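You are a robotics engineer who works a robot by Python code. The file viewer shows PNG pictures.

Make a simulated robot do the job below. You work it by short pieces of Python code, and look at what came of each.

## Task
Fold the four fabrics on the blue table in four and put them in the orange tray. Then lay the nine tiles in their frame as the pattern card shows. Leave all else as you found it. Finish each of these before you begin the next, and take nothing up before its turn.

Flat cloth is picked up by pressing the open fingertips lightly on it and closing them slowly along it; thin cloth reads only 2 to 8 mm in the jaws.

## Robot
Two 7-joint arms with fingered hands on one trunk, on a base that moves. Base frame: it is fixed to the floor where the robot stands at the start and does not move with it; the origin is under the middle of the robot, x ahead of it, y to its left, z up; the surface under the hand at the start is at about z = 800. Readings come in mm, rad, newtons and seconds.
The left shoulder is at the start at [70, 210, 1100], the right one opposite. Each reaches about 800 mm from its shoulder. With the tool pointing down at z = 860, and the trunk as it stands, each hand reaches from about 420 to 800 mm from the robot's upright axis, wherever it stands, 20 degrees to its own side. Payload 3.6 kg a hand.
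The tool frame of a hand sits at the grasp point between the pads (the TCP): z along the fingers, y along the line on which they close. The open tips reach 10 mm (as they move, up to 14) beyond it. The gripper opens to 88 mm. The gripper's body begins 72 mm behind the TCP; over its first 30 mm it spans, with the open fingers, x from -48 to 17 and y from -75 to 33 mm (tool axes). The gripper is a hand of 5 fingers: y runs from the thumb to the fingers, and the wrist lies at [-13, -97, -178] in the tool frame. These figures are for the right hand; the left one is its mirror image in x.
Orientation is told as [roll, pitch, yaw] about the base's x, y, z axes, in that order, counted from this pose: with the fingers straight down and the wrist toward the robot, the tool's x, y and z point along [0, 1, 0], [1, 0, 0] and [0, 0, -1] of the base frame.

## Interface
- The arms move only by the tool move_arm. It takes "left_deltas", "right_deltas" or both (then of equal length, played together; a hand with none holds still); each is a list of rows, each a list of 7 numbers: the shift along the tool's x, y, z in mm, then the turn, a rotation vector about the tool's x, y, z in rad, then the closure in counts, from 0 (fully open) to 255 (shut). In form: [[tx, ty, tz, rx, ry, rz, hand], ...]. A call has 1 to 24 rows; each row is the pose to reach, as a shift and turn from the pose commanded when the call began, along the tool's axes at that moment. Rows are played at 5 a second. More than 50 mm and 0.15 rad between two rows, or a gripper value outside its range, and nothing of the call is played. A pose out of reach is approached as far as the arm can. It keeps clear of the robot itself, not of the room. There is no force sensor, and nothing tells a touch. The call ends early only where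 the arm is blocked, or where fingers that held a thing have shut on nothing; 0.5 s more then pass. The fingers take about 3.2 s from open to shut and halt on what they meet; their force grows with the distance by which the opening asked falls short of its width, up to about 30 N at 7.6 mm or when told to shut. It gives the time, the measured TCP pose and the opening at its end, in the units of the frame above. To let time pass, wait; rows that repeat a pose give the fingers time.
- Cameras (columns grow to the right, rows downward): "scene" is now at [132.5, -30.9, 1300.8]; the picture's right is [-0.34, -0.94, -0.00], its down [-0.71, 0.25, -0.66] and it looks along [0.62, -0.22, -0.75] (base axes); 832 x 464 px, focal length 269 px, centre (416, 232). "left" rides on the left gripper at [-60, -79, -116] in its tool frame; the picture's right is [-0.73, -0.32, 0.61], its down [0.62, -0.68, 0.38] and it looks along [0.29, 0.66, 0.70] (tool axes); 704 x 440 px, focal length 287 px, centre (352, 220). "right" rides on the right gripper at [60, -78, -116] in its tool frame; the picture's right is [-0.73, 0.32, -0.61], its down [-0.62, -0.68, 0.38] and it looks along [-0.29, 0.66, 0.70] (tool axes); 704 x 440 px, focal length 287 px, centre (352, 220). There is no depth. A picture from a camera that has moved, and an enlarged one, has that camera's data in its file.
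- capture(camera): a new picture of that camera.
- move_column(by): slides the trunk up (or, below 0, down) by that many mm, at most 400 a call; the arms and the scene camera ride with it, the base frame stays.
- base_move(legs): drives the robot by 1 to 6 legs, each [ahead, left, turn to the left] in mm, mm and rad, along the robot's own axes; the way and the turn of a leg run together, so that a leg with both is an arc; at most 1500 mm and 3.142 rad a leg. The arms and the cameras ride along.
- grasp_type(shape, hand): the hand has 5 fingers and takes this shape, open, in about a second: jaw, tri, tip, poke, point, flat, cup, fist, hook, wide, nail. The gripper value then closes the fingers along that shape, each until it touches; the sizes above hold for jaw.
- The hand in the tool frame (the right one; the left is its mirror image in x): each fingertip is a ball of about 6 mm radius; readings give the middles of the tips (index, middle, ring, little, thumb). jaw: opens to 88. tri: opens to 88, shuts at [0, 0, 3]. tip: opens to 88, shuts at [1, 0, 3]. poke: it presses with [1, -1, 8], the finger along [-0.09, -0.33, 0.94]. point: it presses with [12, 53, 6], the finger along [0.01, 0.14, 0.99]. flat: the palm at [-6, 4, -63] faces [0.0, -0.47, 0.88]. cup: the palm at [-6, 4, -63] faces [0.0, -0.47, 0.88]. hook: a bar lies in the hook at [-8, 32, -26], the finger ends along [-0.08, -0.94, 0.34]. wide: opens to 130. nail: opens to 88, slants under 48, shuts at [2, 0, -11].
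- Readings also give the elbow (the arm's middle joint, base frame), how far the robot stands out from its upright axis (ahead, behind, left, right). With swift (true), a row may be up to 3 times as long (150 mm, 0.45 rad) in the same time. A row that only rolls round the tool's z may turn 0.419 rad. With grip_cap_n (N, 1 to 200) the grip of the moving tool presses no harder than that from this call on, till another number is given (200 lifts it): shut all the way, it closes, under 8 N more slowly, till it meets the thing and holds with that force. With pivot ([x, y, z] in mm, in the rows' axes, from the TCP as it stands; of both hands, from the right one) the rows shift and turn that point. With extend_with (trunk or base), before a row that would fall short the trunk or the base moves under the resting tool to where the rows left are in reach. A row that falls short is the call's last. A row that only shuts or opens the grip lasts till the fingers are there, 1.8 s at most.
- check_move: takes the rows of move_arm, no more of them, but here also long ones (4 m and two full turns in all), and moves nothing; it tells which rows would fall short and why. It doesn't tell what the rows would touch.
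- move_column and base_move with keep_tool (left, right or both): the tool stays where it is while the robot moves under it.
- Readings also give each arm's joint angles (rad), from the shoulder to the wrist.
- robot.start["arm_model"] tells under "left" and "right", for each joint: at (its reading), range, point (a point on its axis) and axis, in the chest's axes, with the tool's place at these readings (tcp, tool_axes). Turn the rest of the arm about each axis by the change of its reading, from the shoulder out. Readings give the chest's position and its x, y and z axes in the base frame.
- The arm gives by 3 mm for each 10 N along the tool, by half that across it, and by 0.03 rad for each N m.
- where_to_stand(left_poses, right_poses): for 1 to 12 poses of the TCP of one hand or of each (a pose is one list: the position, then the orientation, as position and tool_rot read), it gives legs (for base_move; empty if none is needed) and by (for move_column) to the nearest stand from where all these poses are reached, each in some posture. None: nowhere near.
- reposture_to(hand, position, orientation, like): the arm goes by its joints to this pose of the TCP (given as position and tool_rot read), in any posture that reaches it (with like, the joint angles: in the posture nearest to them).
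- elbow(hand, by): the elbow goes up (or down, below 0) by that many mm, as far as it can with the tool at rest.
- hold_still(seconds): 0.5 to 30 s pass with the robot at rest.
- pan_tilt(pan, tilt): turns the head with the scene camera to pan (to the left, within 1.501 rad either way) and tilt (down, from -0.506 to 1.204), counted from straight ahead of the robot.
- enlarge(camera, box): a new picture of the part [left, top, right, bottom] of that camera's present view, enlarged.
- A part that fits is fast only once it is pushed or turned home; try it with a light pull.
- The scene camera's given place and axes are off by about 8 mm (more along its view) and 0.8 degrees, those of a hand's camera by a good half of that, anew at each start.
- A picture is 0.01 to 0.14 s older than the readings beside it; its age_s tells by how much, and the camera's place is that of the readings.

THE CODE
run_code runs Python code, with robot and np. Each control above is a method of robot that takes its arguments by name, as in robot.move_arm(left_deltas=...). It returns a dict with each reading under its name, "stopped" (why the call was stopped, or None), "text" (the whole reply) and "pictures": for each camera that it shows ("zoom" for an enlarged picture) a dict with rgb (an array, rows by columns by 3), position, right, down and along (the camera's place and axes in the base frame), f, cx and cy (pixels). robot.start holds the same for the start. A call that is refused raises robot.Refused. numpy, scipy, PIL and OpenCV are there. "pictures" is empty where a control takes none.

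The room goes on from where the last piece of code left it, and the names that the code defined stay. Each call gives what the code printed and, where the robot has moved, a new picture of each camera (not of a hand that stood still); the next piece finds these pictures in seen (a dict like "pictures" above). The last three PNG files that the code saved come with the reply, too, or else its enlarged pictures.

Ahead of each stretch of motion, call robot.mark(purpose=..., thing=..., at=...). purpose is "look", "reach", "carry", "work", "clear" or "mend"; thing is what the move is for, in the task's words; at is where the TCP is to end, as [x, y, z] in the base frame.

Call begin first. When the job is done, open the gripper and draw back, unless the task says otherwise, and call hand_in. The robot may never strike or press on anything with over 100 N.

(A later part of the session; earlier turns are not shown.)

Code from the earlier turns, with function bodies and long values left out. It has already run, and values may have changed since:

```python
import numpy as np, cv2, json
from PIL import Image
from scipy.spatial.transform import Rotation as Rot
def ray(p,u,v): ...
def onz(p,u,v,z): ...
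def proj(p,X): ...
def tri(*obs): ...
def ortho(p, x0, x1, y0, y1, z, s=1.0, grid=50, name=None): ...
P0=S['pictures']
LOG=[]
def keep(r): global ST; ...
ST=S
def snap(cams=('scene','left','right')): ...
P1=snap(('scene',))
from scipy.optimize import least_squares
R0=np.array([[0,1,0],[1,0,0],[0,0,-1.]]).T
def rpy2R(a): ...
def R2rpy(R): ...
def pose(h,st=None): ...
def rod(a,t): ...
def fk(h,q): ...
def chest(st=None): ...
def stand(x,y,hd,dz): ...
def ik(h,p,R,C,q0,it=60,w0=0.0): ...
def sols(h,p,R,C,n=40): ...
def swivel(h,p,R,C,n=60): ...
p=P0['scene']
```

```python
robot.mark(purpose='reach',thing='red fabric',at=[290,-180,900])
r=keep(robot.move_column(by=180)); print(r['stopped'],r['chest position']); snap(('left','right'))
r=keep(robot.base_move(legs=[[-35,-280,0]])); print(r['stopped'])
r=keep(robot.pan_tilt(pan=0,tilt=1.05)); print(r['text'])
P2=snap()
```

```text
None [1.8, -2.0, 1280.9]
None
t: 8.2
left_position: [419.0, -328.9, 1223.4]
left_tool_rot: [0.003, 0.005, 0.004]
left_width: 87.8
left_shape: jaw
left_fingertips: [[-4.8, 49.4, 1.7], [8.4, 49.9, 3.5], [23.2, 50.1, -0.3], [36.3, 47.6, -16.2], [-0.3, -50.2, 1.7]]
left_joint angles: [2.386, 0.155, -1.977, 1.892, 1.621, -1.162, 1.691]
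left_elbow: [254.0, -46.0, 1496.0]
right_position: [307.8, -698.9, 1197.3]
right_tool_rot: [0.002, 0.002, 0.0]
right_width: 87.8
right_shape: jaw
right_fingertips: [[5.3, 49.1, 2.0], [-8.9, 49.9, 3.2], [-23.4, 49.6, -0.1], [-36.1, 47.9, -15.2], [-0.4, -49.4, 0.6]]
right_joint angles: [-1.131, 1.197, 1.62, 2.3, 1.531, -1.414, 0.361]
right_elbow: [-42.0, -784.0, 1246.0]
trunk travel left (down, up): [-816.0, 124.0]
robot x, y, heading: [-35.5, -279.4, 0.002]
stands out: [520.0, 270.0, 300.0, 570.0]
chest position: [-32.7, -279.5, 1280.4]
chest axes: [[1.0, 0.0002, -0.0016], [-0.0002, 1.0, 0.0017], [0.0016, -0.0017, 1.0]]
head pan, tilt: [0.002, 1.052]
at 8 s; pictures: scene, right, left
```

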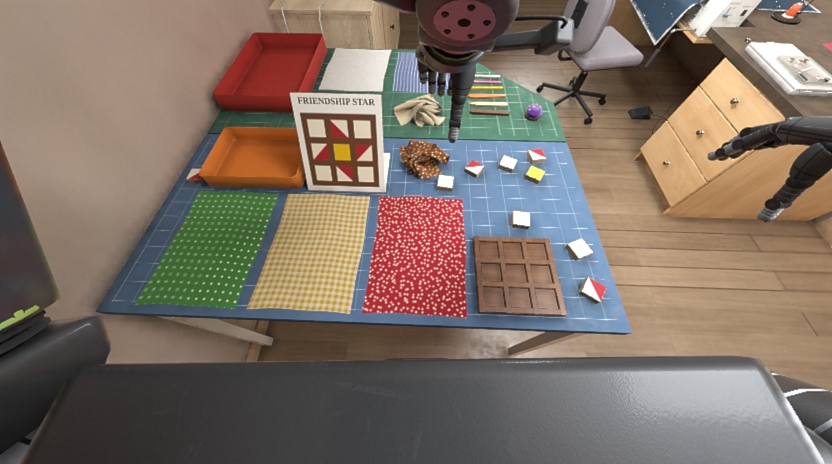

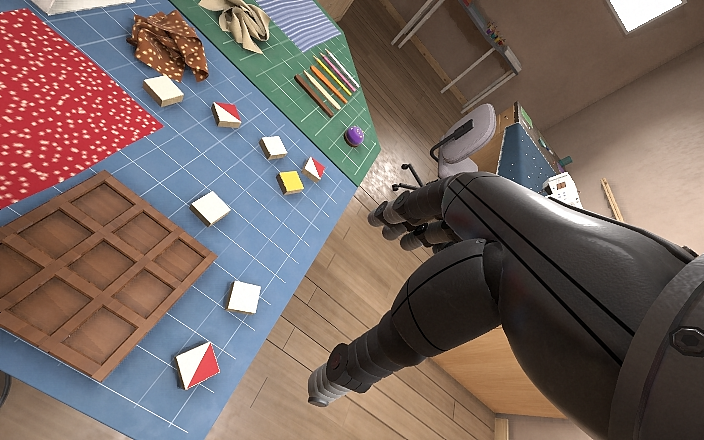

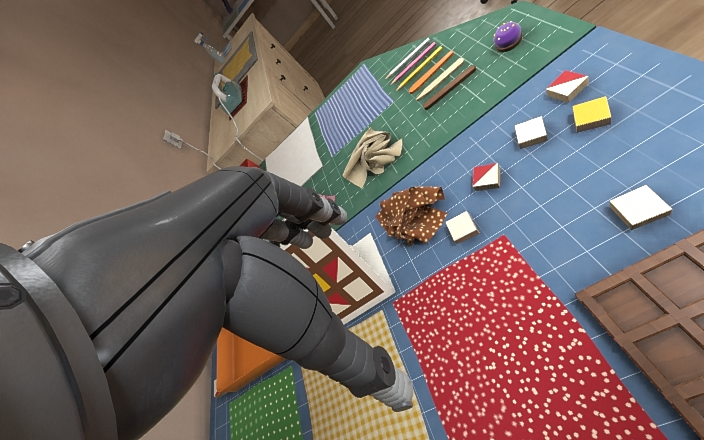

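```python
CARD=robot.enlarge(camera='scene',box=[260,85,460,197])['pictures']['zoom']
CMD={}
def sync(*hs):
    for h in hs or('left','right'): CMD[h]=pose(h)
GR={'left':0,'right':0}
def cnt(w): return int(round(np.clip(255*(1-w/88.),0,255)))
def D(yaw=0,pitch=0,roll=0):  # degrees; pitch>0 tips the fingers away from the wrist side (about the tool's own x)
    return rod([0,0,1],np.radians(yaw))@rod([0,1,0],-np.radians(pitch))@rod([1,0,0],np.radians(roll))@R0
def plan(W,step=45,rstep=.135,gstep=60):
    # W: {hand:[(p,R,grip[,nmin]),...]} equal length; returns absolute rows
    hs=list(W);cur={h:(CMD[h][0],CMD[h][1],GR[h]) for h in hs};out={h:[] for h in hs}
    for i in range(len(W[hs[0]])):
        n=1;tg={}
        for h in hs:
            w=W[h][i];p=np.array(w[0],float) if w[0] is not None else cur[h][0];R=w[1] if w[1] is not None else cur[h][1];g=w[2] if w[2] is not None else cur[h][2]
            tg[h]=(p,R,g)
            n=max(n,int(np.ceil(np.linalg.norm(p-cur[h][0])/step)),int(np.ceil(Rot.from_matrix(cur[h][1].T@R).magnitude()/rstep)),w[3] if len(w)>3 else 1)
        for h in hs:
            p0,Ra,g0=cur[h];p,R,g=tg[h];rv=Rot.from_matrix(Ra.T@R).as_rotvec()
            for k in range(1,n+1): out[h].append((p0+(p-p0)*k/n,Ra@Rot.from_rotvec(rv*k/n).as_matrix(),g0+(g-g0)*k/n))
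            cur[h]=tg[h]
    return out
def torows(h,L):
    p0,Ra=CMD[h]
    return [[*map(float,Ra.T@(p-p0)),*map(float,Rot.from_matrix(Ra.T@R).as_rotvec()),int(round(g))] for p,R,g in L]
def brief(r,hs=('left','right')):
    for h in hs:
        p,R=pose(h,r);e=p-CMD[h][0]
        print(f" {h} p={p} err={e} rerr={Rot.from_matrix(CMD[h][1].T@R).as_rotvec()*57.3} w={r[h+'_width']} elb={r[h+'_elbow']} q={np.array(r[h+'_joint angles'])}")
    print(' t',r['t'],'chest',r['chest position'],'stands',r['stands out'],'stopped:',r['stopped'])
def check(W,**k):
    L=plan(W,**k);n=len(next(iter(L.values())));idx=sorted(set(np.linspace(0,n-1,min(n,24)).round().astype(int)))
    r=robot.check_move(**{h+'_deltas':torows(h,[L[h][i] for i in idx]) for h in L});print(n,'rows;',r['text']);return r
def go(W,step=45,rstep=.135,quiet=False,**kw):
    L=plan(W,step,rstep);hs=list(L);n=len(L[hs[0]]);nc=int(np.ceil(n/24));b=np.linspace(0,n,nc+1).round().astype(int)
    for i in range(nc):
        r=keep(robot.move_arm(**{h+'_deltas':torows(h,L[h][b[i]:b[i+1]]) for h in hs},**kw))
        for h in hs: CMD[h]=L[h][b[i+1]-1][:2];GR[h]=int(round(L[h][b[i+1]-1][2]))
        extra=[l for l in r['text'].split('\n') if not l.startswith(('t:','left_','right_','trunk tr','robot x','stands','chest','head'))]
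        if extra: print(extra)
        if r['stopped'] or any(np.linalg.norm(pose(h)[0]-CMD[h][0])>15 for h in hs):
            print('STOP in call',i);brief(r,hs);sync(*hs);raise RuntimeError('stopped')
    if not quiet: brief(r,hs)
    return r
C=chest()
q,e,pts=ik('left',[280,-180,930],D(-23),C,[-.35,.55,-.65,2.3,-.1,-1.1,.5]);print(q,e,pts[3])
robot.mark(purpose='reach',thing='red fabric, near corners',at=[280,-180,900])
q,e,pts=ik('left',[290,-170,900],D(-23),C,[-.35,.55,-.65,2.3,-.1,-1.1,.5]);print(q,e,pts[3])
r=keep(robot.reposture_to(hand='left',position=[290,-170,900],orientation=[0,0,float(np.radians(-23))],like=q.tolist()))
sync();brief(r)
check({'right':[([275,-385,900],D(17),cnt(44))]})
```

```text
[ 0.15  0.79 -0.94  2.48  0.12 -1.38  0.81] 5.60545617735204 [  87.8   133.82 1053.09]
[-0.19  0.58 -0.58  2.4   0.1  -1.29  0.44] 0.0008645767559269386 [   8.6    86.46 1014.9 ]
 left p=[ 290.1 -171.   899.9] err=[0. 0. 0.] rerr=[0. 0. 0.] w=87.8 elb=[6.0, 85.0, 1015.0] q=[-0.2   0.57 -0.58  2.4   0.09 -1.29  0.43]
 right p=[ 307.4 -698.8 1197.5] err=[0. 0. 0.] rerr=[0. 0. 0.] w=87.8 elb=[-44.0, -784.0, 1249.0] q=[-1.16  1.2   1.64  2.3   1.53 -1.4   0.36]
 t 12.3 chest [-33.9, -278.6, 1280.9] stands [410.0, 270.0, 440.0, 570.0] stopped: None
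10 rows; right hand would fall short: row 3, 4, 5, 6, 7, 8, 9, 10 (row 3: joint 4 at its end (1 is at the shoulder); short by 45.0 mm and 0.035 rad; another posture of the arm reaches the last pose; with extend_with the robot looks for a place from which the rows are in reach)
right fingertips at the last pose, as now bent (base frame): [[320.0, -365.0, 898.0], [325.0, -378.0, 897.0], [329.0, -391.0, 900.0], [331.0, -404.0, 916.0], [227.0, -399.0, 899.0]]
at 12 s; pictures: scene, left, 024_zoom.png
```

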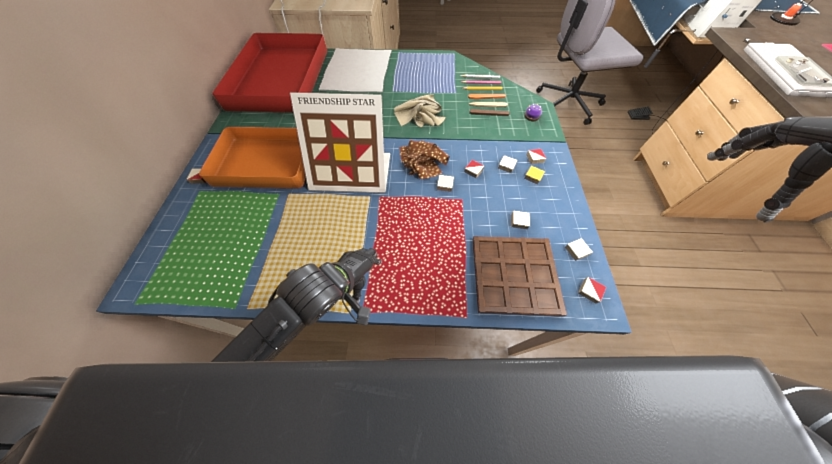

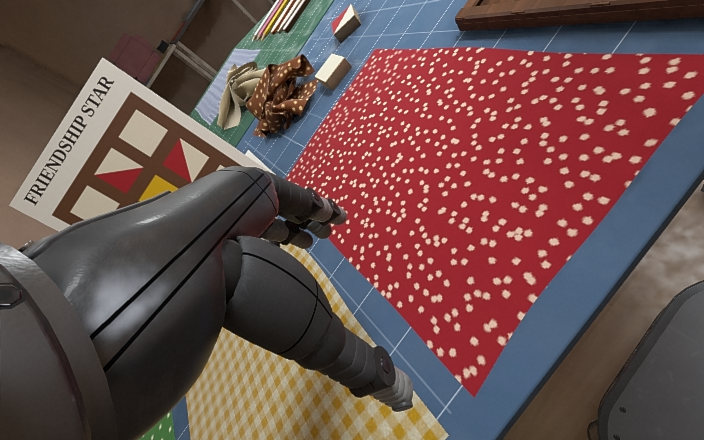

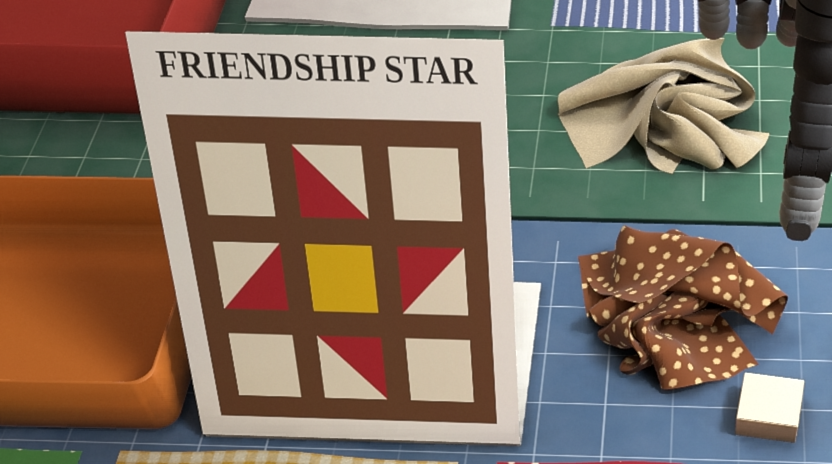

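```python
P3=snap(('scene','left'))
ZS3=robot.enlarge(camera='scene',box=[330,170,610,330])['pictures']['zoom'];LOG.append(('scene',ZS3,dict(ST)))
W={'right':[([370,-600,1060],D(5),40),([350,-480,950],D(12),90),([285,-390,900],D(17),cnt(44))]}
r=check(W)
if 'short' not in r['text']:
    robot.mark(purpose='reach',thing='red fabric, near right corner',at=[285,-390,900])
    go(W); print(ST['right_fingertips']); P4=snap(('right',))
```

```text
12 rows; right hand would fall short: row 10, 11, 12 (row 10: joint 1, 2 at its end (1 is at the shoulder); short by 11.0 mm and 0.0 rad; another posture of the arm reaches the last pose; with extend_with the robot looks for a place from which the rows are in reach)
right fingertips at the last pose, as now bent (base frame): [[330.0, -370.0, 898.0], [335.0, -383.0, 897.0], [339.0, -396.0, 900.0], [341.0, -409.0, 916.0], [237.0, -404.0, 899.0]]
at 12 s; pictures: scene, 030_zoom.png
```

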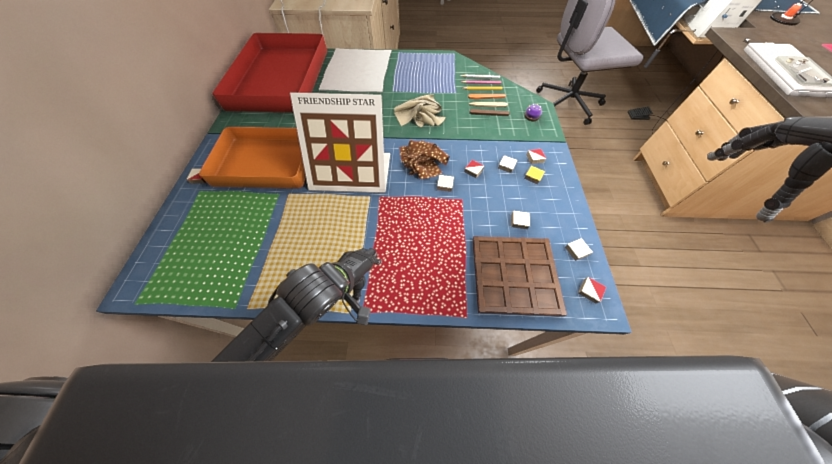

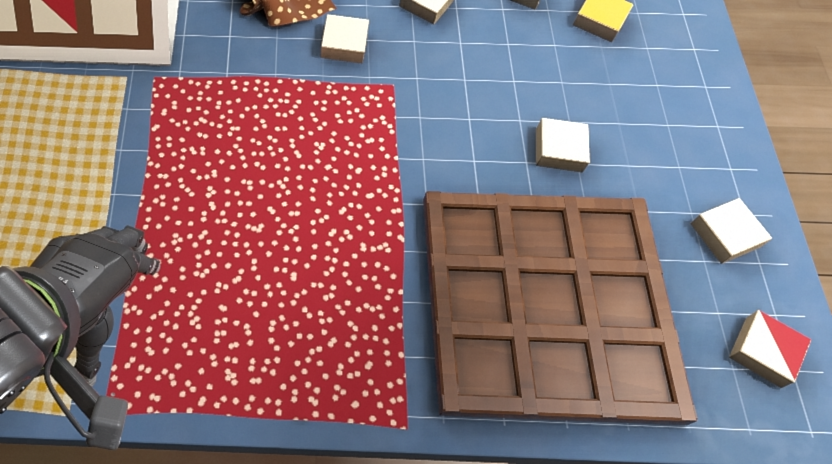

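```python
q,e,pts=ik('right',[290,-385,900],D(17),chest(),[-0.2,0.57,-0.58,2.4,0.09,-1.29,0.43]);print(q,e,pts[3])
robot.mark(purpose='reach',thing='red fabric, near right corner',at=[290,-385,900])
r=keep(robot.reposture_to(hand='right',position=[290,-385,900],orientation=[0,0,float(np.radians(17))],like=q.tolist()))
sync();brief(r);P4=snap()
```

```text
[-0.22  0.52 -0.57  2.4   0.   -1.34  0.5 ] 0.0035313505853936692 [  -1.42 -624.8  1007.92]
 left p=[ 290.8 -169.9  899.5] err=[0. 0. 0.] rerr=[0. 0. 0.] w=87.8 elb=[7.0, 85.0, 1014.0] q=[-0.2   0.57 -0.58  2.4   0.09 -1.29  0.43]
 right p=[ 289.7 -385.2  900. ] err=[0. 0. 0.] rerr=[0. 0. 0.] w=87.8 elb=[-0.0, -627.0, 1008.0] q=[-0.22  0.52 -0.58  2.41 -0.   -1.34  0.51]
 t 16.1 chest [-33.8, -277.3, 1280.4] stands [390.0, 270.0, 440.0, 420.0] stopped: None
at 16 s; pictures: scene, right
```

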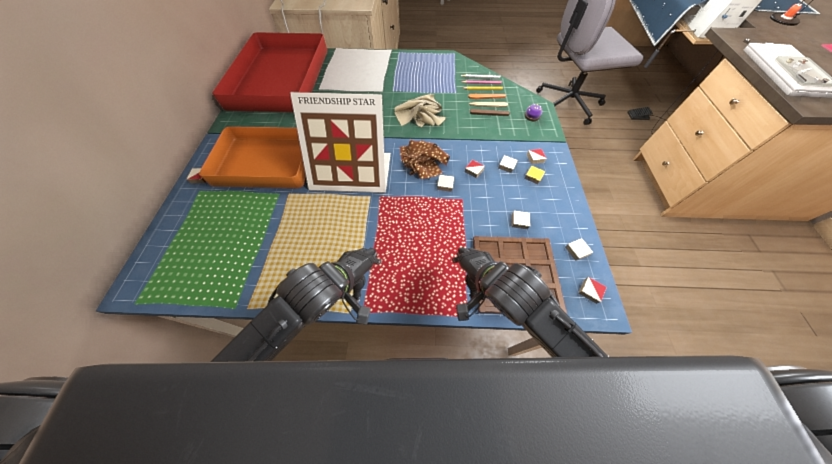

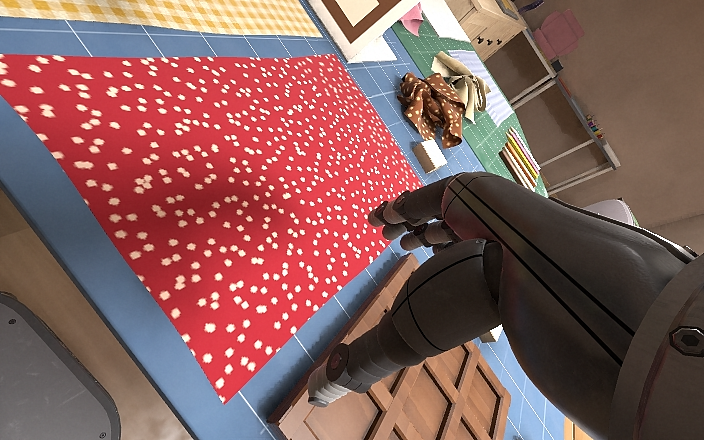

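```python
CAL={c:np.zeros(6) for c in('scene','left','right')}
def fix(p,c,x=None):
    x=CAL[c] if x is None else x
    B=np.array([p['right'],p['down'],p['along']],float).T
    U,_,Vt=np.linalg.svd(B);B=U@Vt
    B2=B@Rot.from_rotvec(x[3:6]).as_matrix()
    q=dict(p);q['position']=np.array(p['position'])+B@x[:3];q['right'],q['down'],q['along']=B2.T
    return q
ZT=800.
def gray(im): 
    g=im[...,1].astype(np.float32);return g-cv2.GaussianBlur(g,(0,0),12)
print([(i,c,p['rgb'].shape,round(p['f'])) for i,(c,p,s) in enumerate(LOG)])
def match_all(refi,idx,box,s=2,half=22,srch=22,stepmm=30,thr=.72):
    x0,x1,y0,y1=box
    O={i:ortho(fix(LOG[i][1],LOG[i][0]),x0,x1,y0,y1,ZT,s,grid=0) for i in set(idx)|{refi}}
    G={i:gray(O[i]) for i in O};obs=[];pts=[]
    H,Wd=G[refi].shape;h=half*s;sr=srch*s
    for r in range(h+sr,H-h-sr,stepmm*s):
        for c in range(h+sr,Wd-h-sr,stepmm*s):
            T=G[refi][r-h:r+h,c-h:c+h];rgb=O[refi][r-h:r+h,c-h:c+h].astype(float)
            if ((rgb[...,0]>1.6*rgb[...,1])&(rgb[...,0]>70)).mean()<.55: continue
            j=len(pts);loc=[]
            for i in O:
                m=cv2.matchTemplate(G[i][r-h-sr:r+h+sr,c-h-sr:c+h+sr],T,cv2.TM_CCOEFF_NORMED)
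                a,b=np.unravel_index(m.argmax(),m.shape)
                if m[a,b]<thr or a in(0,m.shape[0]-1) or b in(0,m.shape[1]-1):continue
                da=.5*(m[a-1,b]-m[a+1,b])/(m[a-1,b]-2*m[a,b]+m[a+1,b]);db=.5*(m[a,b-1]-m[a,b+1])/(m[a,b-1]-2*m[a,b]+m[a,b+1])
                X=[x1-(r+a+da-sr)/s,y1-(c+b+db-sr)/s,ZT]
                loc.append((i,j,*proj(fix(LOG[i][1],LOG[i][0]),X)))
            if len(loc)>=3: obs+=loc;pts.append([x1-r/s,y1-c/s])
    return obs,np.array(pts)
zi=[i for i,(c,p,s) in enumerate(LOG) if p is ZS3][0]
obs,pts0=match_all(zi,range(len(LOG)),(200,630,-460,-110))
from collections import Counter
print(len(pts0),sorted(Counter(o[0] for o in obs).items()))
def BA(obs,pts0,extra=None,usek=False):
    cams=['scene','left','right'];O=np.array(obs);I=O[:,0].astype(int);J=O[:,1].astype(int);ims=sorted(set(I))
    def res(x):
        out=[];P=np.c_[x[20:20+2*len(pts0)].reshape(-1,2),np.full(len(pts0),x[18])]
        for n,i in enumerate(ims):
            c,p,_=LOG[i];k=cams.index(c);d=x[20+2*len(pts0)+6*n:][:6]
            q=fix(p,c,x[6*k:6*k+6]+d);m=I==i
            out.append(((proj(q,P[J[m]])-O[m,2:])/(.4*max(1,p['f']/450))).ravel())
            out.append(d/np.array([.5]*3+[.0015]*3))
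        for k,c in enumerate(cams):
            f=1 if c=='scene' else .6
            out.append(x[6*k:6*k+6]/(f*np.array([5,5,8,.009,.009,.009])))
        out.append([(x[18]-800)/15,x[19]])
        if extra: out.append(extra({c:x[6*k:6*k+6] for k,c in enumerate(cams)},x[18]))
        return np.concatenate(out)
    x0=np.r_[np.concatenate([CAL[c] for c in cams]),ZT,0,pts0.ravel(),np.zeros(6*len(ims))]
    s=least_squares(res,x0,loss='soft_l1',x_scale='jac',max_nfev=30)
    cov=np.linalg.pinv(s.jac.T@s.jac);sd=np.sqrt(np.diag(cov))
    for k,c in enumerate(cams): print(c,s.x[6*k:6*k+3],np.degrees(s.x[6*k+3:6*k+6]),'sd',sd[6*k:6*k+3])
    print('zt',s.x[18],sd[18],'rms',np.sqrt(np.mean(s.fun**2)))
    return {c:s.x[6*k:6*k+6].copy() for k,c in enumerate(cams)},s.x[18],s
cal,zt,s=BA(obs,pts0)
```

```text
[(0, 'scene', (464, 832, 3), 269), (1, 'right', (440, 704, 3), 287), (2, 'left', (440, 704, 3), 287), (3, 'scene', (464, 832, 3), 269), (4, 'left', (440, 704, 3), 287), (5, 'right', (440, 704, 3), 287), (6, 'scene', (464, 832, 3), 269), (7, 'left', (440, 704, 3), 287), (8, 'right', (440, 704, 3), 287), (9, 'scene', (464, 832, 3), 269), (10, 'left', (440, 704, 3), 287), (11, 'scene', (464, 832, 3), 779), (12, 'scene', (464, 832, 3), 269), (13, 'left', (440, 704, 3), 287), (14, 'right', (440, 704, 3), 287)]
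90 [(0, 90), (1, 86), (2, 28), (3, 36), (4, 40), (5, 85), (6, 89), (7, 73), (8, 50), (9, 90), (10, 86), (11, 90), (12, 87), (13, 86), (14, 86)]
scene [-2.04  2.5  -4.78] [0.22 0.27 0.63] sd [1.2  2.   2.23]
left [ 0.57 -3.69  0.38] [ 0.11 -0.32 -0.45] sd [1.98 1.52 1.95]
right [-10.3   -5.6   -3.87] [ 0.39  0.35 -0.43] sd [1.96 1.75 1.96]
zt 801.2549978981339 2.842391070600373 rms 10.32021311177535
at 16 s; pictures: none, as the robot has not moved
```

```python
def resid(s,obs,pts0):
    cams=['scene','left','right'];O=np.array(obs);I=O[:,0].astype(int);J=O[:,1].astype(int);ims=sorted(set(I));x=s.x
    P=np.c_[x[20:20+2*len(pts0)].reshape(-1,2),np.full(len(pts0),x[18])];E=np.zeros((len(O),2))
    for n,i in enumerate(ims):
        c,p,_=LOG[i];k=cams.index(c);d=x[20+2*len(pts0)+6*n:][:6];m=I==i
        E[m]=proj(fix(p,c,x[6*k:6*k+6]+d),P[J[m]])-O[m,2:]
        e=np.linalg.norm(E[m],axis=1);print(i,c,m.sum(),'med',np.median(e).round(2),'p90',np.percentile(e,90).round(2),'max',e.max().round(1),d[:3],np.degrees(d[3:]))
    return E
E=resid(s,obs,pts0)
CAL.update(cal);ZT=zt
ims=[ortho(fix(LOG[i][1],LOG[i][0]),200,630,-460,-110,ZT,1.2) for i in(11,13,14,1,2,7)]
Image.fromarray(np.vstack([np.hstack(ims[:3]),np.hstack(ims[3:])])).save('o1.png')
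```

```text
0 scene 90 med 0.05 p90 0.09 max 0.1 [ 0.09  0.07 -0.07] [ 0.01  0.04 -0.01]
1 right 86 med 0.11 p90 0.38 max 85.8 [ 0.04  0.13 -0.2 ] [0.01 0.03 0.  ]
2 left 28 med 0.05 p90 0.1 max 0.2 [-0.08 -0.19 -0.62] [ 0.04  0.05 -0.05]
3 scene 36 med 0.07 p90 0.11 max 24.4 [-0.07  0.26  0.04] [-0.02 -0.07  0.03]
4 left 40 med 0.05 p90 0.14 max 24.4 [-0.05 -0.17 -0.29] [ 0.03  0.05 -0.05]
5 right 85 med 0.06 p90 0.13 max 34.4 [-0.   -0.06 -0.19] [-0.02 -0.02  0.02]
6 scene 89 med 0.03 p90 0.07 max 0.1 [-0.03 -0.07 -0.  ] [ 0.01 -0.   -0.  ]
7 left 73 med 0.08 p90 0.2 max 25.4 [-0.09 -0.55 -0.06] [ 0.03 -0.   -0.07]
8 right 50 med 0.6 p90 32.54 max 38.1 [-2.62  0.19 -0.05] [ 0.32  0.29 -0.15]
9 scene 90 med 0.03 p90 0.08 max 0.1 [ 0.01 -0.05  0.  ] [ 0.    0.01 -0.  ]
10 left 86 med 0.07 p90 0.16 max 0.3 [0.11 0.52 0.43] [-0.06 -0.06  0.09]
11 scene 90 med 0.08 p90 0.16 max 0.3 [-0.03 -0.08  0.  ] [ 0.    0.01 -0.01]
12 scene 87 med 0.04 p90 0.08 max 0.1 [ 0.01 -0.05  0.01] [ 0.01  0.01 -0.  ]
13 left 86 med 0.07 p90 0.16 max 0.3 [0.16 0.46 0.44] [-0.04 -0.05  0.08]
14 right 86 med 0.07 p90 0.16 max 0.3 [ 1.32 -0.39  0.17] [-0.09 -0.09  0.04]
at 16 s; pictures: o1.png
```

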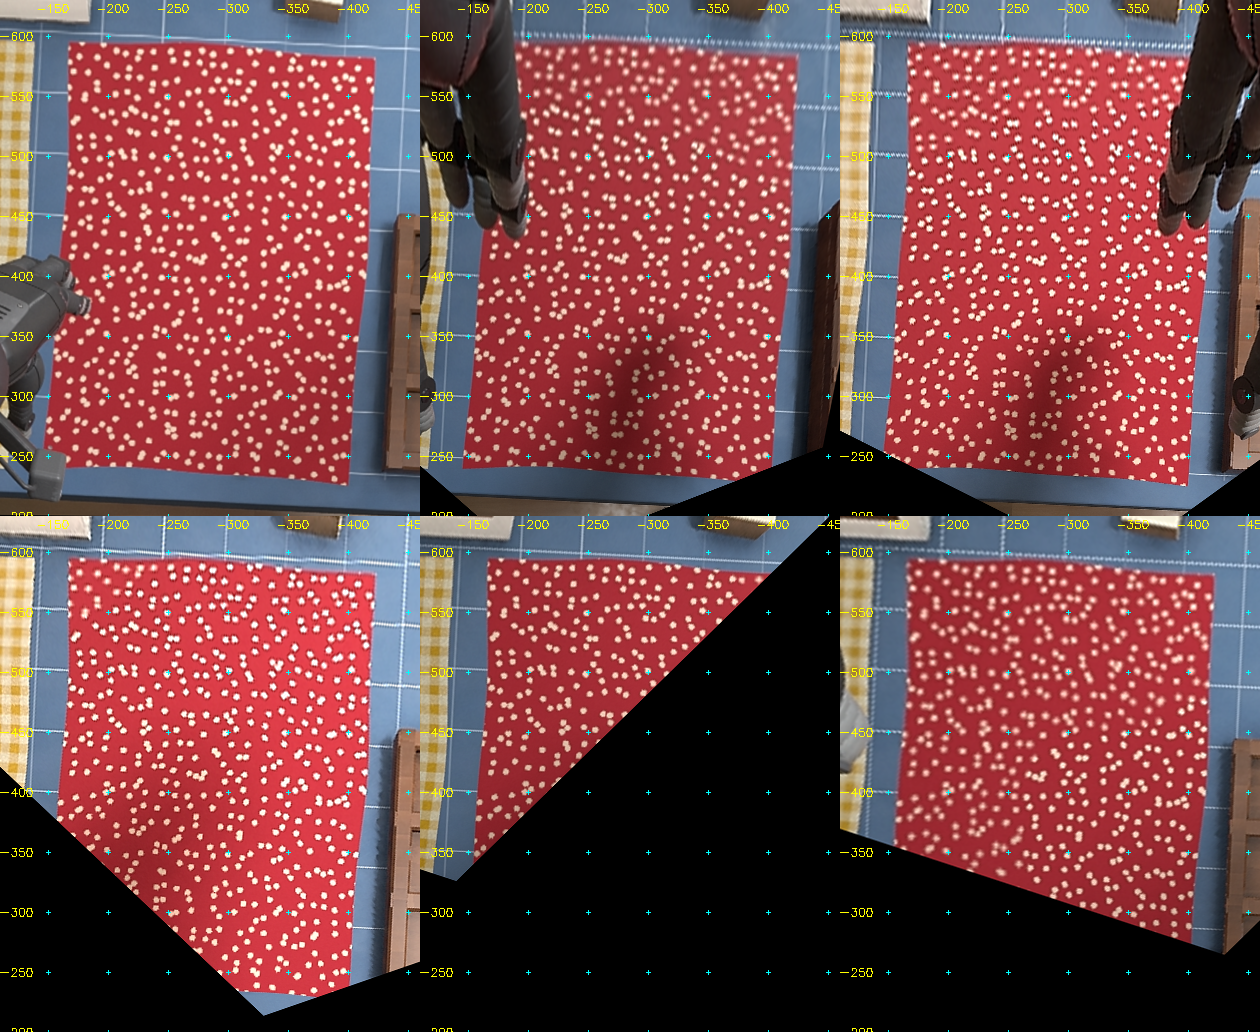

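```python
obs,pts0=match_all(zi,range(len(LOG)),(215,615,-440,-130),srch=6,stepmm=34,thr=.8)
cal,zt,s=BA(obs,pts0);E=resid(s,obs,pts0)
obs=[o for o,e in zip(obs,E) if np.linalg.norm(e)<1]
cal,zt,s=BA(obs,pts0);CAL.update(cal);ZT=zt
def tips(h,st=None):
    st=st or ST;p,R=pose(h,st);return np.array(st[h+'_fingertips'])@R.T+p
def zoom(c,box): return fix(robot.enlarge(camera=c,box=[int(b) for b in box])['pictures']['zoom'],c)
def drawtips(z,h):
    im=np.ascontiguousarray(z['rgb']).copy()
    for X in tips(h):
        u=proj(z,X);d=(X-z['position'])@z['along']
        cv2.circle(im,(int(u[0]),int(u[1])),int(6*z['f']/d),(0,255,0),1);cv2.drawMarker(im,(int(u[0]),int(u[1])),(0,255,0),0,5)
    return im
A=[drawtips(zoom('left',[270,175,390,250]),'left'),drawtips(zoom('left',[330,350,450,425]),'left'),drawtips(zoom('right',[340,180,460,255]),'right'),drawtips(zoom('right',[270,345,390,420]),'right')]
Image.fromarray(np.vstack([np.hstack(A[:2]),np.hstack(A[2:])])).save('o1.png')
```

```text
scene [-1.56  2.91 -4.63] [0.19 0.31 0.75] sd [1.29 2.06 2.29]
left [ 1.47 -3.58  0.11] [ 0.17 -0.25 -0.34] sd [1.99 1.53 2.  ]
right [-9.26 -4.92 -3.91] [ 0.25  0.22 -0.29] sd [1.96 1.7  2.  ]
zt 801.2486315879057 2.8508721237890158 rms 0.15366935706181728
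0 scene 72 med 0.02 p90 0.06 max 0.1 [ 0.2  -0.04 -0.05] [ 0.03  0.07 -0.02]
1 right 62 med 0.03 p90 0.05 max 0.1 [ 0.08  0.12 -0.1 ] [-0.01 -0.01 -0.02]
2 left 19 med 0.05 p90 0.09 max 0.1 [-0.03 -0.27 -0.43] [ 0.06  0.06 -0.05]
3 scene 23 med 0.03 p90 0.05 max 0.1 [-0.15  0.06  0.06] [-0.   -0.03  0.04]
4 left 29 med 0.03 p90 0.06 max 0.2 [ 0.01 -0.2  -0.18] [ 0.06  0.05 -0.05]
5 right 65 med 0.02 p90 0.04 max 0.1 [-0.07  0.04  0.22] [-0.01  0.01 -0.01]
6 scene 71 med 0.03 p90 0.04 max 0.1 [-0.04 -0.01  0.01] [-0.   -0.01 -0.  ]
7 left 54 med 0.03 p90 0.04 max 0.1 [ 0.06 -0.15  0.06] [ 0.03  0.01 -0.03]
8 right 27 med 0.04 p90 0.09 max 0.1 [-0.09 -0.12  0.03] [ 0.02 -0.01  0.  ]
9 scene 72 med 0.02 p90 0.04 max 0.1 [-0.01  0.01  0.  ] [-0.01 -0.   -0.  ]
10 left 67 med 0.03 p90 0.07 max 0.1 [-0.02  0.33  0.24] [-0.09 -0.09  0.06]
11 scene 72 med 0.02 p90 0.05 max 0.1 [-0.01  0.   -0.03] [-0.01 -0.   -0.  ]
12 scene 66 med 0.03 p90 0.04 max 0.1 [-0.01  0.    0.  ] [-0.01  0.    0.  ]
13 left 67 med 0.04 p90 0.06 max 0.2 [0.02 0.25 0.24] [-0.07 -0.08  0.05]
14 right 68 med 0.03 p90 0.06 max 0.1 [ 0.   -0.12 -0.17] [0.02 0.03 0.  ]
scene [-1.56  2.91 -4.63] [0.19 0.31 0.75] sd [1.29 2.06 2.29]
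left [ 1.47 -3.58  0.11] [ 0.17 -0.25 -0.34] sd [1.99 1.53 2.  ]
right [-9.26 -4.92 -3.91] [ 0.25  0.22 -0.29] sd [1.96 1.7  2.  ]
zt 801.2486315879057 2.8508721237890158 rms 0.15366935706181728
at 16 s; pictures: o1.png
```

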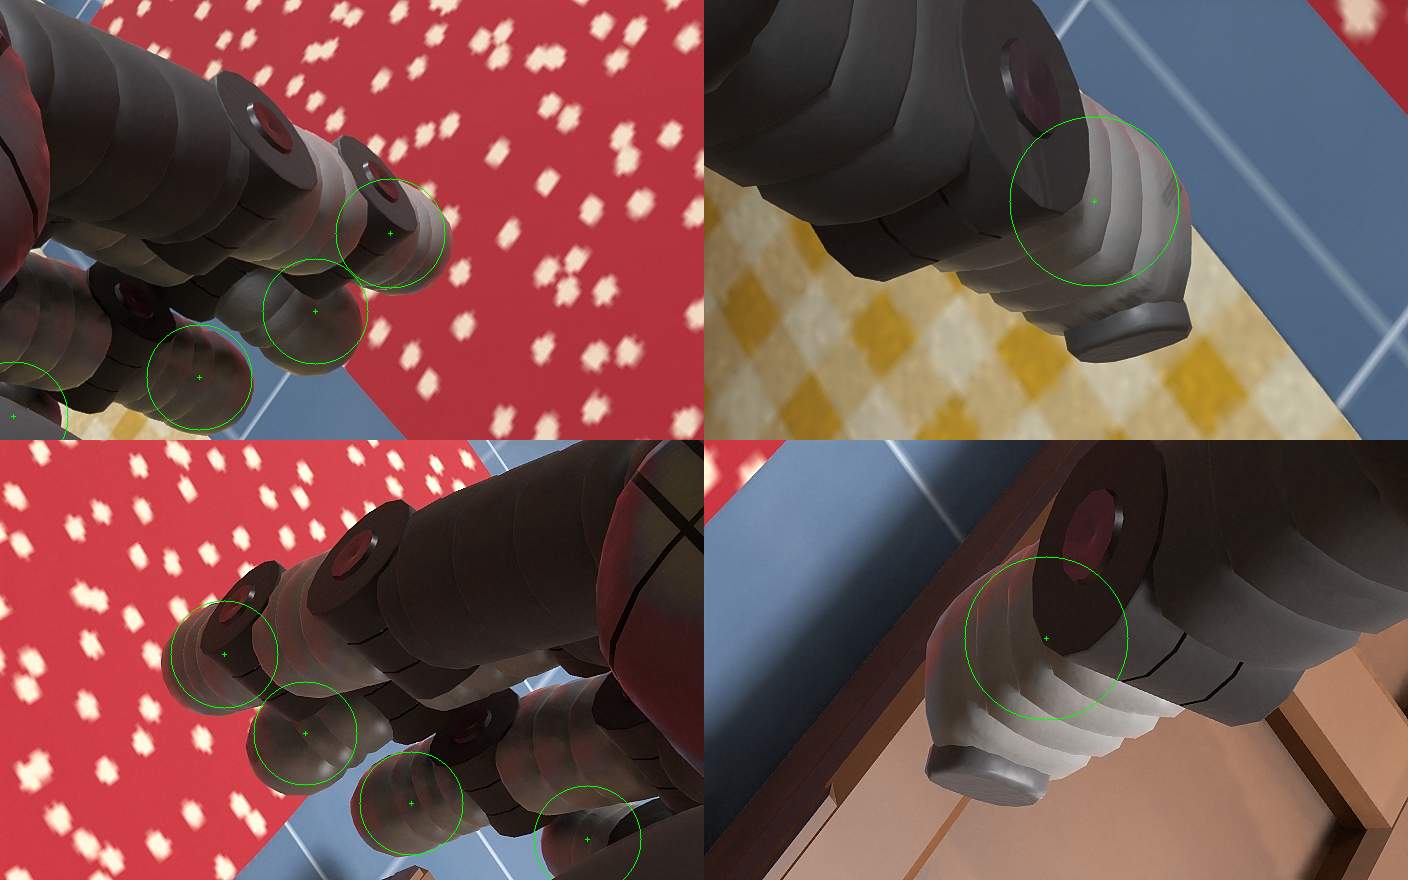

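```python
ZT=800.5
def unit(v): v=np.array(v,float);return v/np.linalg.norm(v)
def dirv(yaw): return np.array([np.cos(np.radians(yaw)),np.sin(np.radians(yaw)),0])
def P3d(xy,z): return np.array([xy[0],xy[1],z],float)
NL,NR,FL,FR=map(np.array,([240.5,-145],[226,-400],[594,-167],[582,-422]))
u=unit(FL+FR-NL-NR);v=np.array([-u[1],u[0]]);a0=np.degrees(np.arctan2(u[1],u[0]))
yl,yr=a0-12,a0+12
pl=P3d(NL+u*10-v*14,0)+dirv(yl)*28;pr=P3d(NR+u*10+v*14,0)+dirv(yr)*28
print(pl,pr,a0)
W={'left':[(pl+[0,0,824],D(yl),cnt(44),8)],'right':[(pr+[0,0,824],D(yr),cnt(44),8)]}
r=check(W)
if 'short' not in r['text']:
    robot.mark(purpose='reach',thing='red fabric, near corners',at=(pl+[0,0,813]).tolist())
    go(W);print(ST['left_fingertips'],ST['right_fingertips']);print(tips('left'),tips('right'));P=snap()
```

```text
[ 276.59 -167.1     0.  ] [ 264.54 -382.53    0.  ] -3.548681973904446
8 rows; every row is in reach
left fingertips at the last pose, as now bent (base frame): [[322.0, -185.0, 822.0], [326.0, -172.0, 821.0], [330.0, -158.0, 824.0], [332.0, -145.0, 840.0], [227.0, -154.0, 824.0]]
right fingertips at the last pose, as now bent (base frame): [[313.0, -370.0, 822.0], [316.0, -384.0, 821.0], [318.0, -398.0, 824.0], [318.0, -411.0, 840.0], [216.0, -390.0, 823.0]]
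["left joints allow a turn about the tool's z of: [4.887, -1.047]", "right joints allow a turn about the tool's z of: [0.873, -5.061]"]
 left p=[ 276.1 -167.6  824. ] err=[-0.49 -0.5   0.  ] rerr=[ 0.17 -0.17  0.04] w=45.9 elb=[-33.0, 64.9, 1010.0] q=[-0.33  0.5  -0.59  2.2  -0.12 -1.07  0.54]
 right p=[ 265.6 -383.   824.1] err=[ 1.06 -0.47  0.1 ] rerr=[-0.17  0.   -0.43] w=43.2 elb=[-48.0, -605.0, 1008.0] q=[-0.38  0.45 -0.61  2.22 -0.26 -1.11  0.66]
 t 19.0 chest [-34.2, -277.2, 1280.4] stands [370.0, 270.0, 420.0, 400.0] stopped: None
[[-5.4, 30.4, 3.5], [8.8, 27.8, 3.3], [23.1, 27.9, -0.3], [35.9, 30.4, -10.2], [-0.6, -29.0, 3.1]] [[5.2, 27.7, 4.6], [-8.9, 27.9, 2.8], [-23.4, 29.1, -0.3], [-35.6, 30.4, -11.6], [0.1, -27.8, 2.9]]
[[ 303.92 -180.98  820.43]
 [ 305.23 -166.6   820.59]
 [ 309.18 -152.84  824.15]
 [ 315.06 -141.17  834.  ]
 [ 247.99 -160.39  820.99]] [[ 292.18 -373.58  819.58]
 [ 294.55 -387.48  821.38]
 [ 297.96 -401.63  824.49]
 [ 301.1  -413.49  835.79]
 [ 238.13 -387.19  821.12]]
at 19 s; pictures: scene, right, left
```

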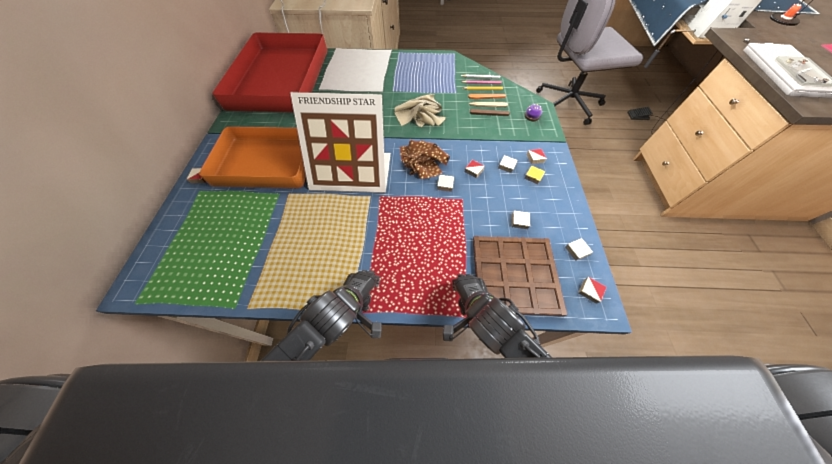

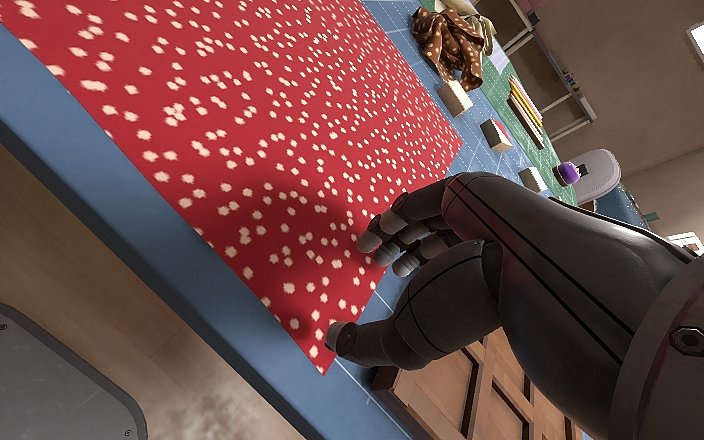

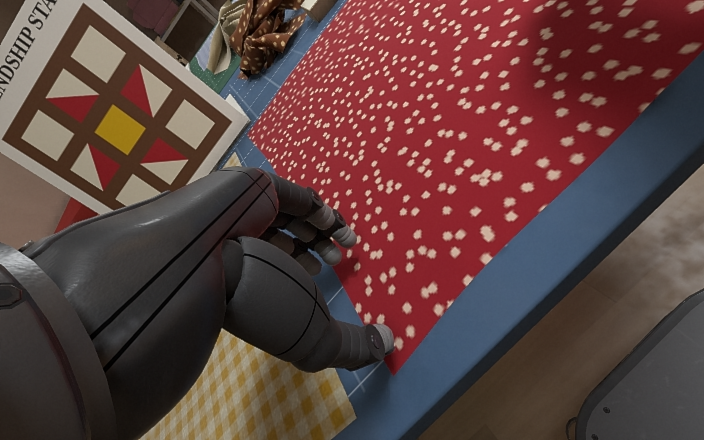

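```python
def ft():
    for h in('left','right'): print(h,np.array(ST[h+'_fingertips']).tolist(),'z',tips(h)[:,2].round(1))
W={'left':[(pl+[0,0,812],None,None),(pl+[0,0,808.5],None,None)],'right':[(pr+[-1,0,812],None,None),(pr+[-1,0,808.5],None,None)]}
go(W);ft()
A=[zoom('left',[290,200,450,400]),zoom('right',[270,200,430,400])]
Image.fromarray(np.hstack([a['rgb'] for a in A])).save('o1.png')
```

```text
["left joints allow a turn about the tool's z of: [4.887, -1.047]", "right joints allow a turn about the tool's z of: [0.873, -4.887]"]
 left p=[ 276.  -167.8  810.2] err=[-0.59 -0.7   1.7 ] rerr=[ 0.11 -0.29  0.04] w=43.0 elb=[-34.0, 62.0, 1010.0] q=[-0.34  0.49 -0.59  2.15 -0.13 -1.02  0.55]
 right p=[ 264.6 -383.   810.3] err=[ 1.06 -0.47  1.8 ] rerr=[-0.4  -0.11 -0.43] w=43.6 elb=[-50.0, -603.0, 1008.0] q=[-0.39  0.44 -0.61  2.17 -0.28 -1.06  0.67]
 t 19.9 chest [-34.9, -277.4, 1280.7] stands [370.0, 270.0, 410.0, 400.0] stopped: None
left [[-5.2, 26.8, 2.9], [8.8, 27.8, 3.3], [23.1, 27.9, -0.3], [35.9, 30.4, -10.2], [0.1, -27.3, 3.5]] z [807.3 806.8 810.3 820.2 806.8]
right [[5.2, 27.7, 4.6], [-8.9, 27.9, 2.8], [-23.4, 29.1, -0.3], [-35.6, 30.4, -11.6], [0.0, -28.4, 1.6]] z [805.9 807.7 810.9 822.2 808.5]
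at 20 s; pictures: scene, right, left, o1.png
```

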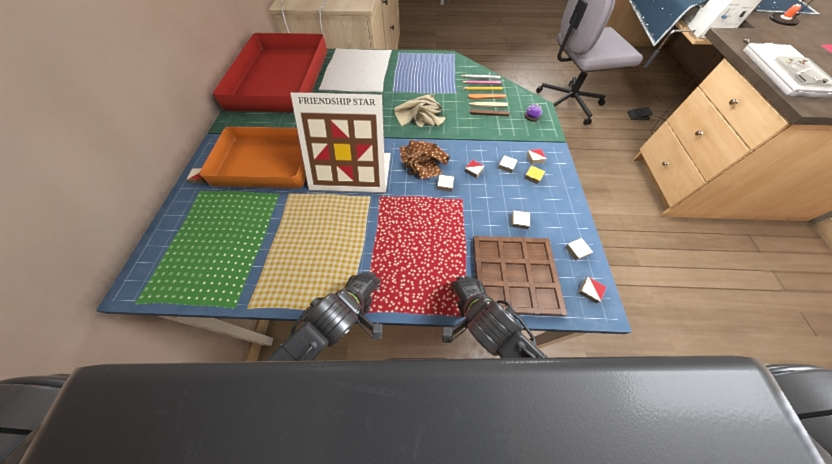

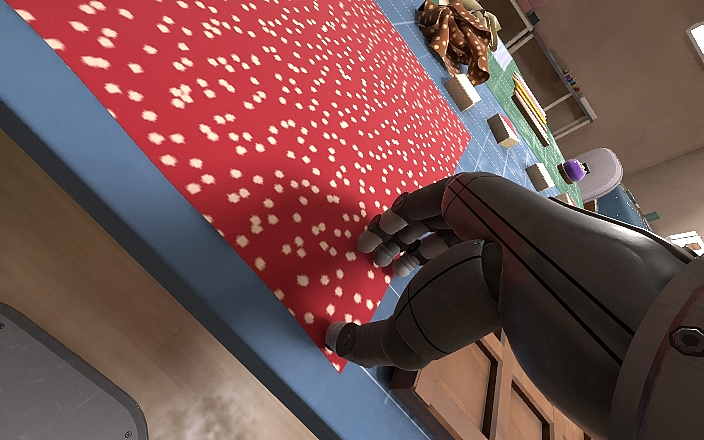

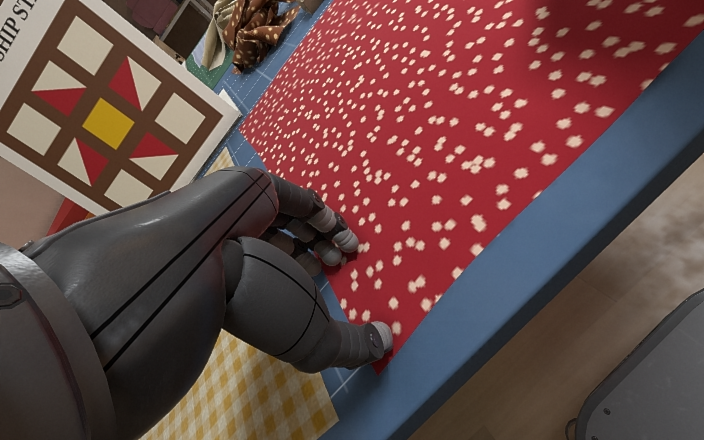

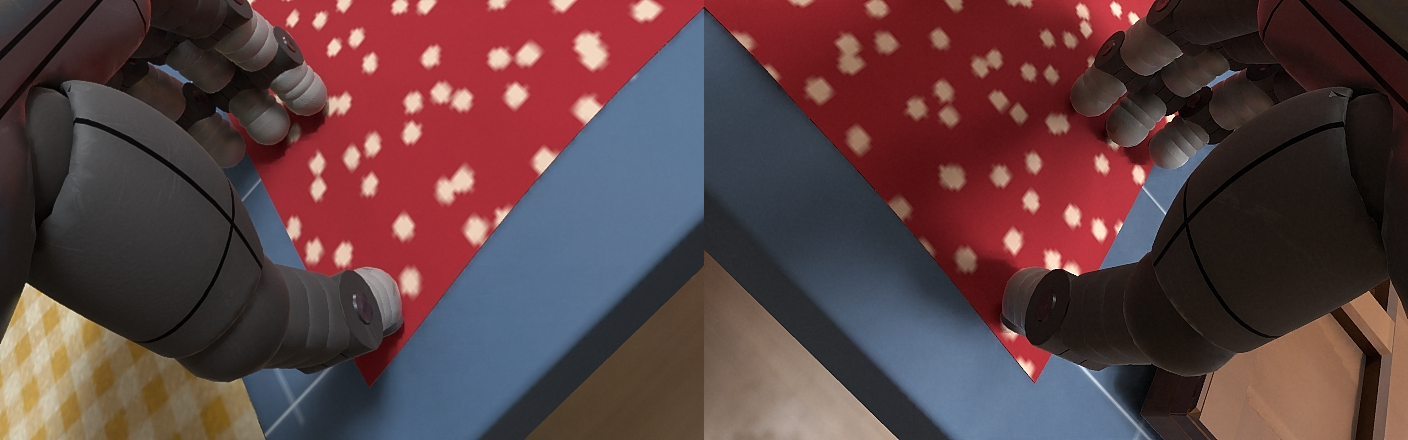

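```python
robot.mark(purpose='work',thing='red fabric: pinch near corners',at=(pl+dirv(yl)*21+[0,0,808]).tolist())
W={'left':[(pl+dirv(yl)*21+[0,0,807.5],None,255,10),(None,None,255,2)],'right':[(pr+dirv(yr)*21+[-1,0,807.5],None,255,10),(None,None,255,2)]}
go(W);ft()
A=[zoom('left',[270,180,490,380]),zoom('right',[220,180,440,380])]
Image.fromarray(np.hstack([a['rgb'] for a in A])).save('o1.png')
```

```text
["left joints allow a turn about the tool's z of: [4.887, -1.047]", "right joints allow a turn about the tool's z of: [0.873, -5.061]"]
 left p=[ 295.6 -172.8  810.3] err=[-1.22 -0.07  2.8 ] rerr=[ 0.11 -0.17  0.04] w=0.0 elb=[-17.0, 54.0, 1002.0] q=[-0.27  0.46 -0.59  2.11 -0.1  -1.04  0.53]
 right p=[ 285.2 -379.3  810.1] err=[0.88 0.14 2.6 ] rerr=[-0.4   0.   -0.54] w=3.9 elb=[-33.0, -596.0, 1000.0] q=[-0.32  0.41 -0.61  2.13 -0.24 -1.08  0.64]
 t 22.9 chest [-35.4, -277.2, 1280.5] stands [370.0, 270.0, 400.0, 390.0] stopped: None
left [[-5.9, 2.6, 3.8], [10.1, 0.5, 3.0], [22.7, -1.0, 0.8], [35.6, -0.1, -9.6], [0.9, -1.3, 1.6]] z [806.5 807.3 809.4 819.8 808.7]
right [[5.0, 9.4, 2.8], [-8.2, 9.2, 2.0], [-22.5, 4.8, 0.6], [-35.4, 6.9, -9.8], [-0.2, 3.6, -0.5]] z [807.4 808.2 809.5 819.9 810.6]
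at 23 s; pictures: scene, right, left, o1.png
```

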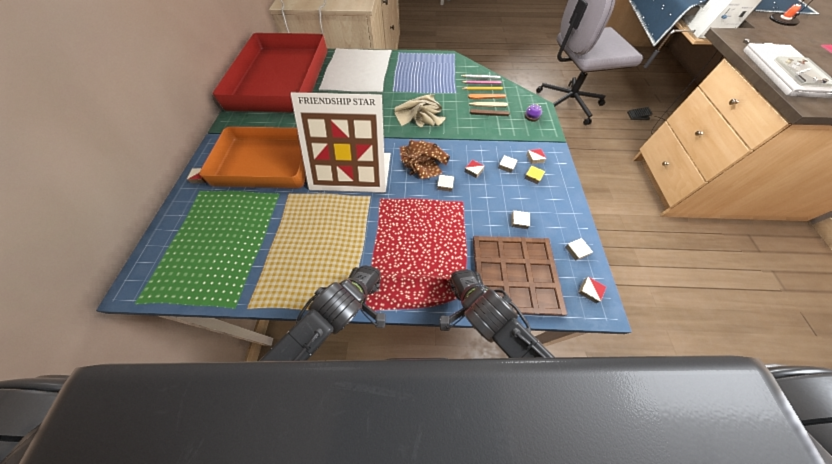

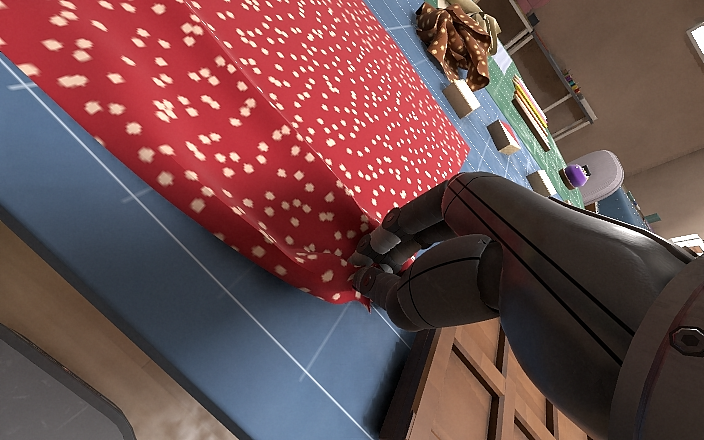

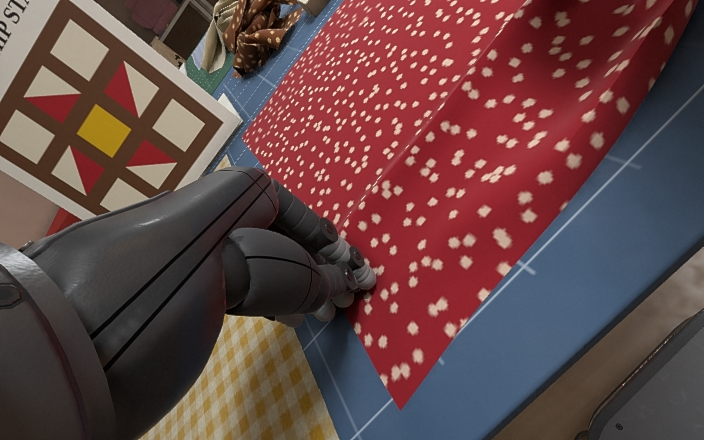

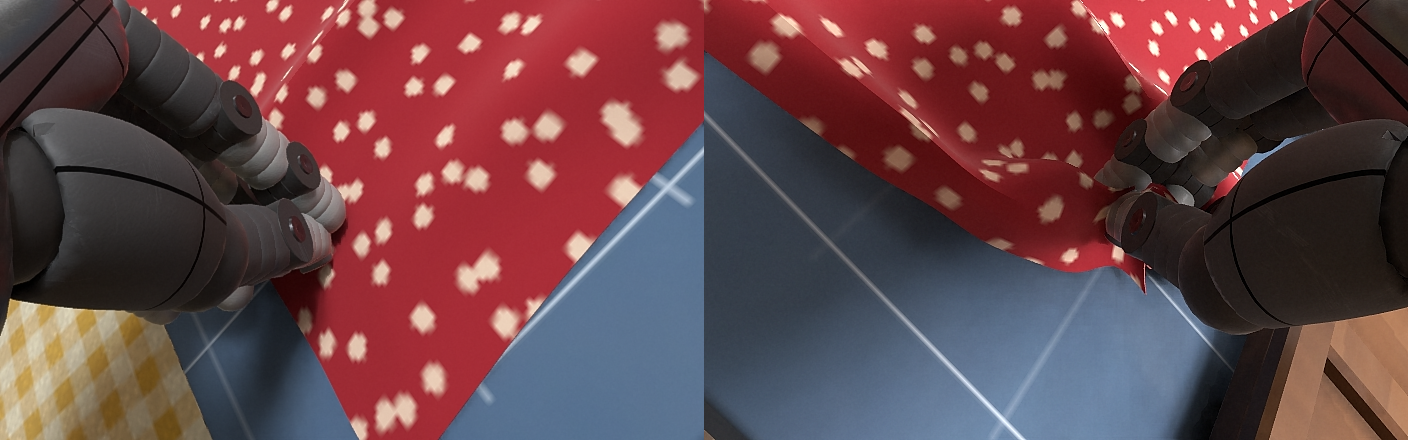

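```python
def view(box=(200,630,-460,-110),z=None,cams=('scene','left','right'),s=1.2,name='o1.png',grid=50):
    z=z or ZT;ims=[];out={}
    x0,x1,y0,y1=box
    for c in cams:
        if c=='scene':
            p=fix(robot.capture(camera='scene')['pictures']['scene'],c)
            uv=proj(p,[[x,y,z] for x in(x0,x1) for y in(y0,y1)]);lo=np.maximum(uv.min(0),0);hi=np.minimum(uv.max(0),[832,464])
            p=zoom(c,[lo[0],lo[1],hi[0],hi[1]])
        else: p=fix(robot.capture(camera=c)['pictures'][c],c)
        out[c]=p;im=ortho(p,x0,x1,y0,y1,z,s,grid=grid)
        for h in('left','right'):
            for X in tips(h)[[0,1,2,4]]:
                if X[2]<860: cv2.circle(im,(int((y1-X[1])*s),int((x1-X[0])*s)),int(6*s),(0,255,0),1)
        ims.append(im)
    Image.fromarray(np.hstack(ims)).save(name);return out
V=view(s=1.3)
print(onz(V['left'],402,408,ZT))
```

```text
[ 242.82 -152.66  800.5 ]
at 25 s; pictures: o1.png
```

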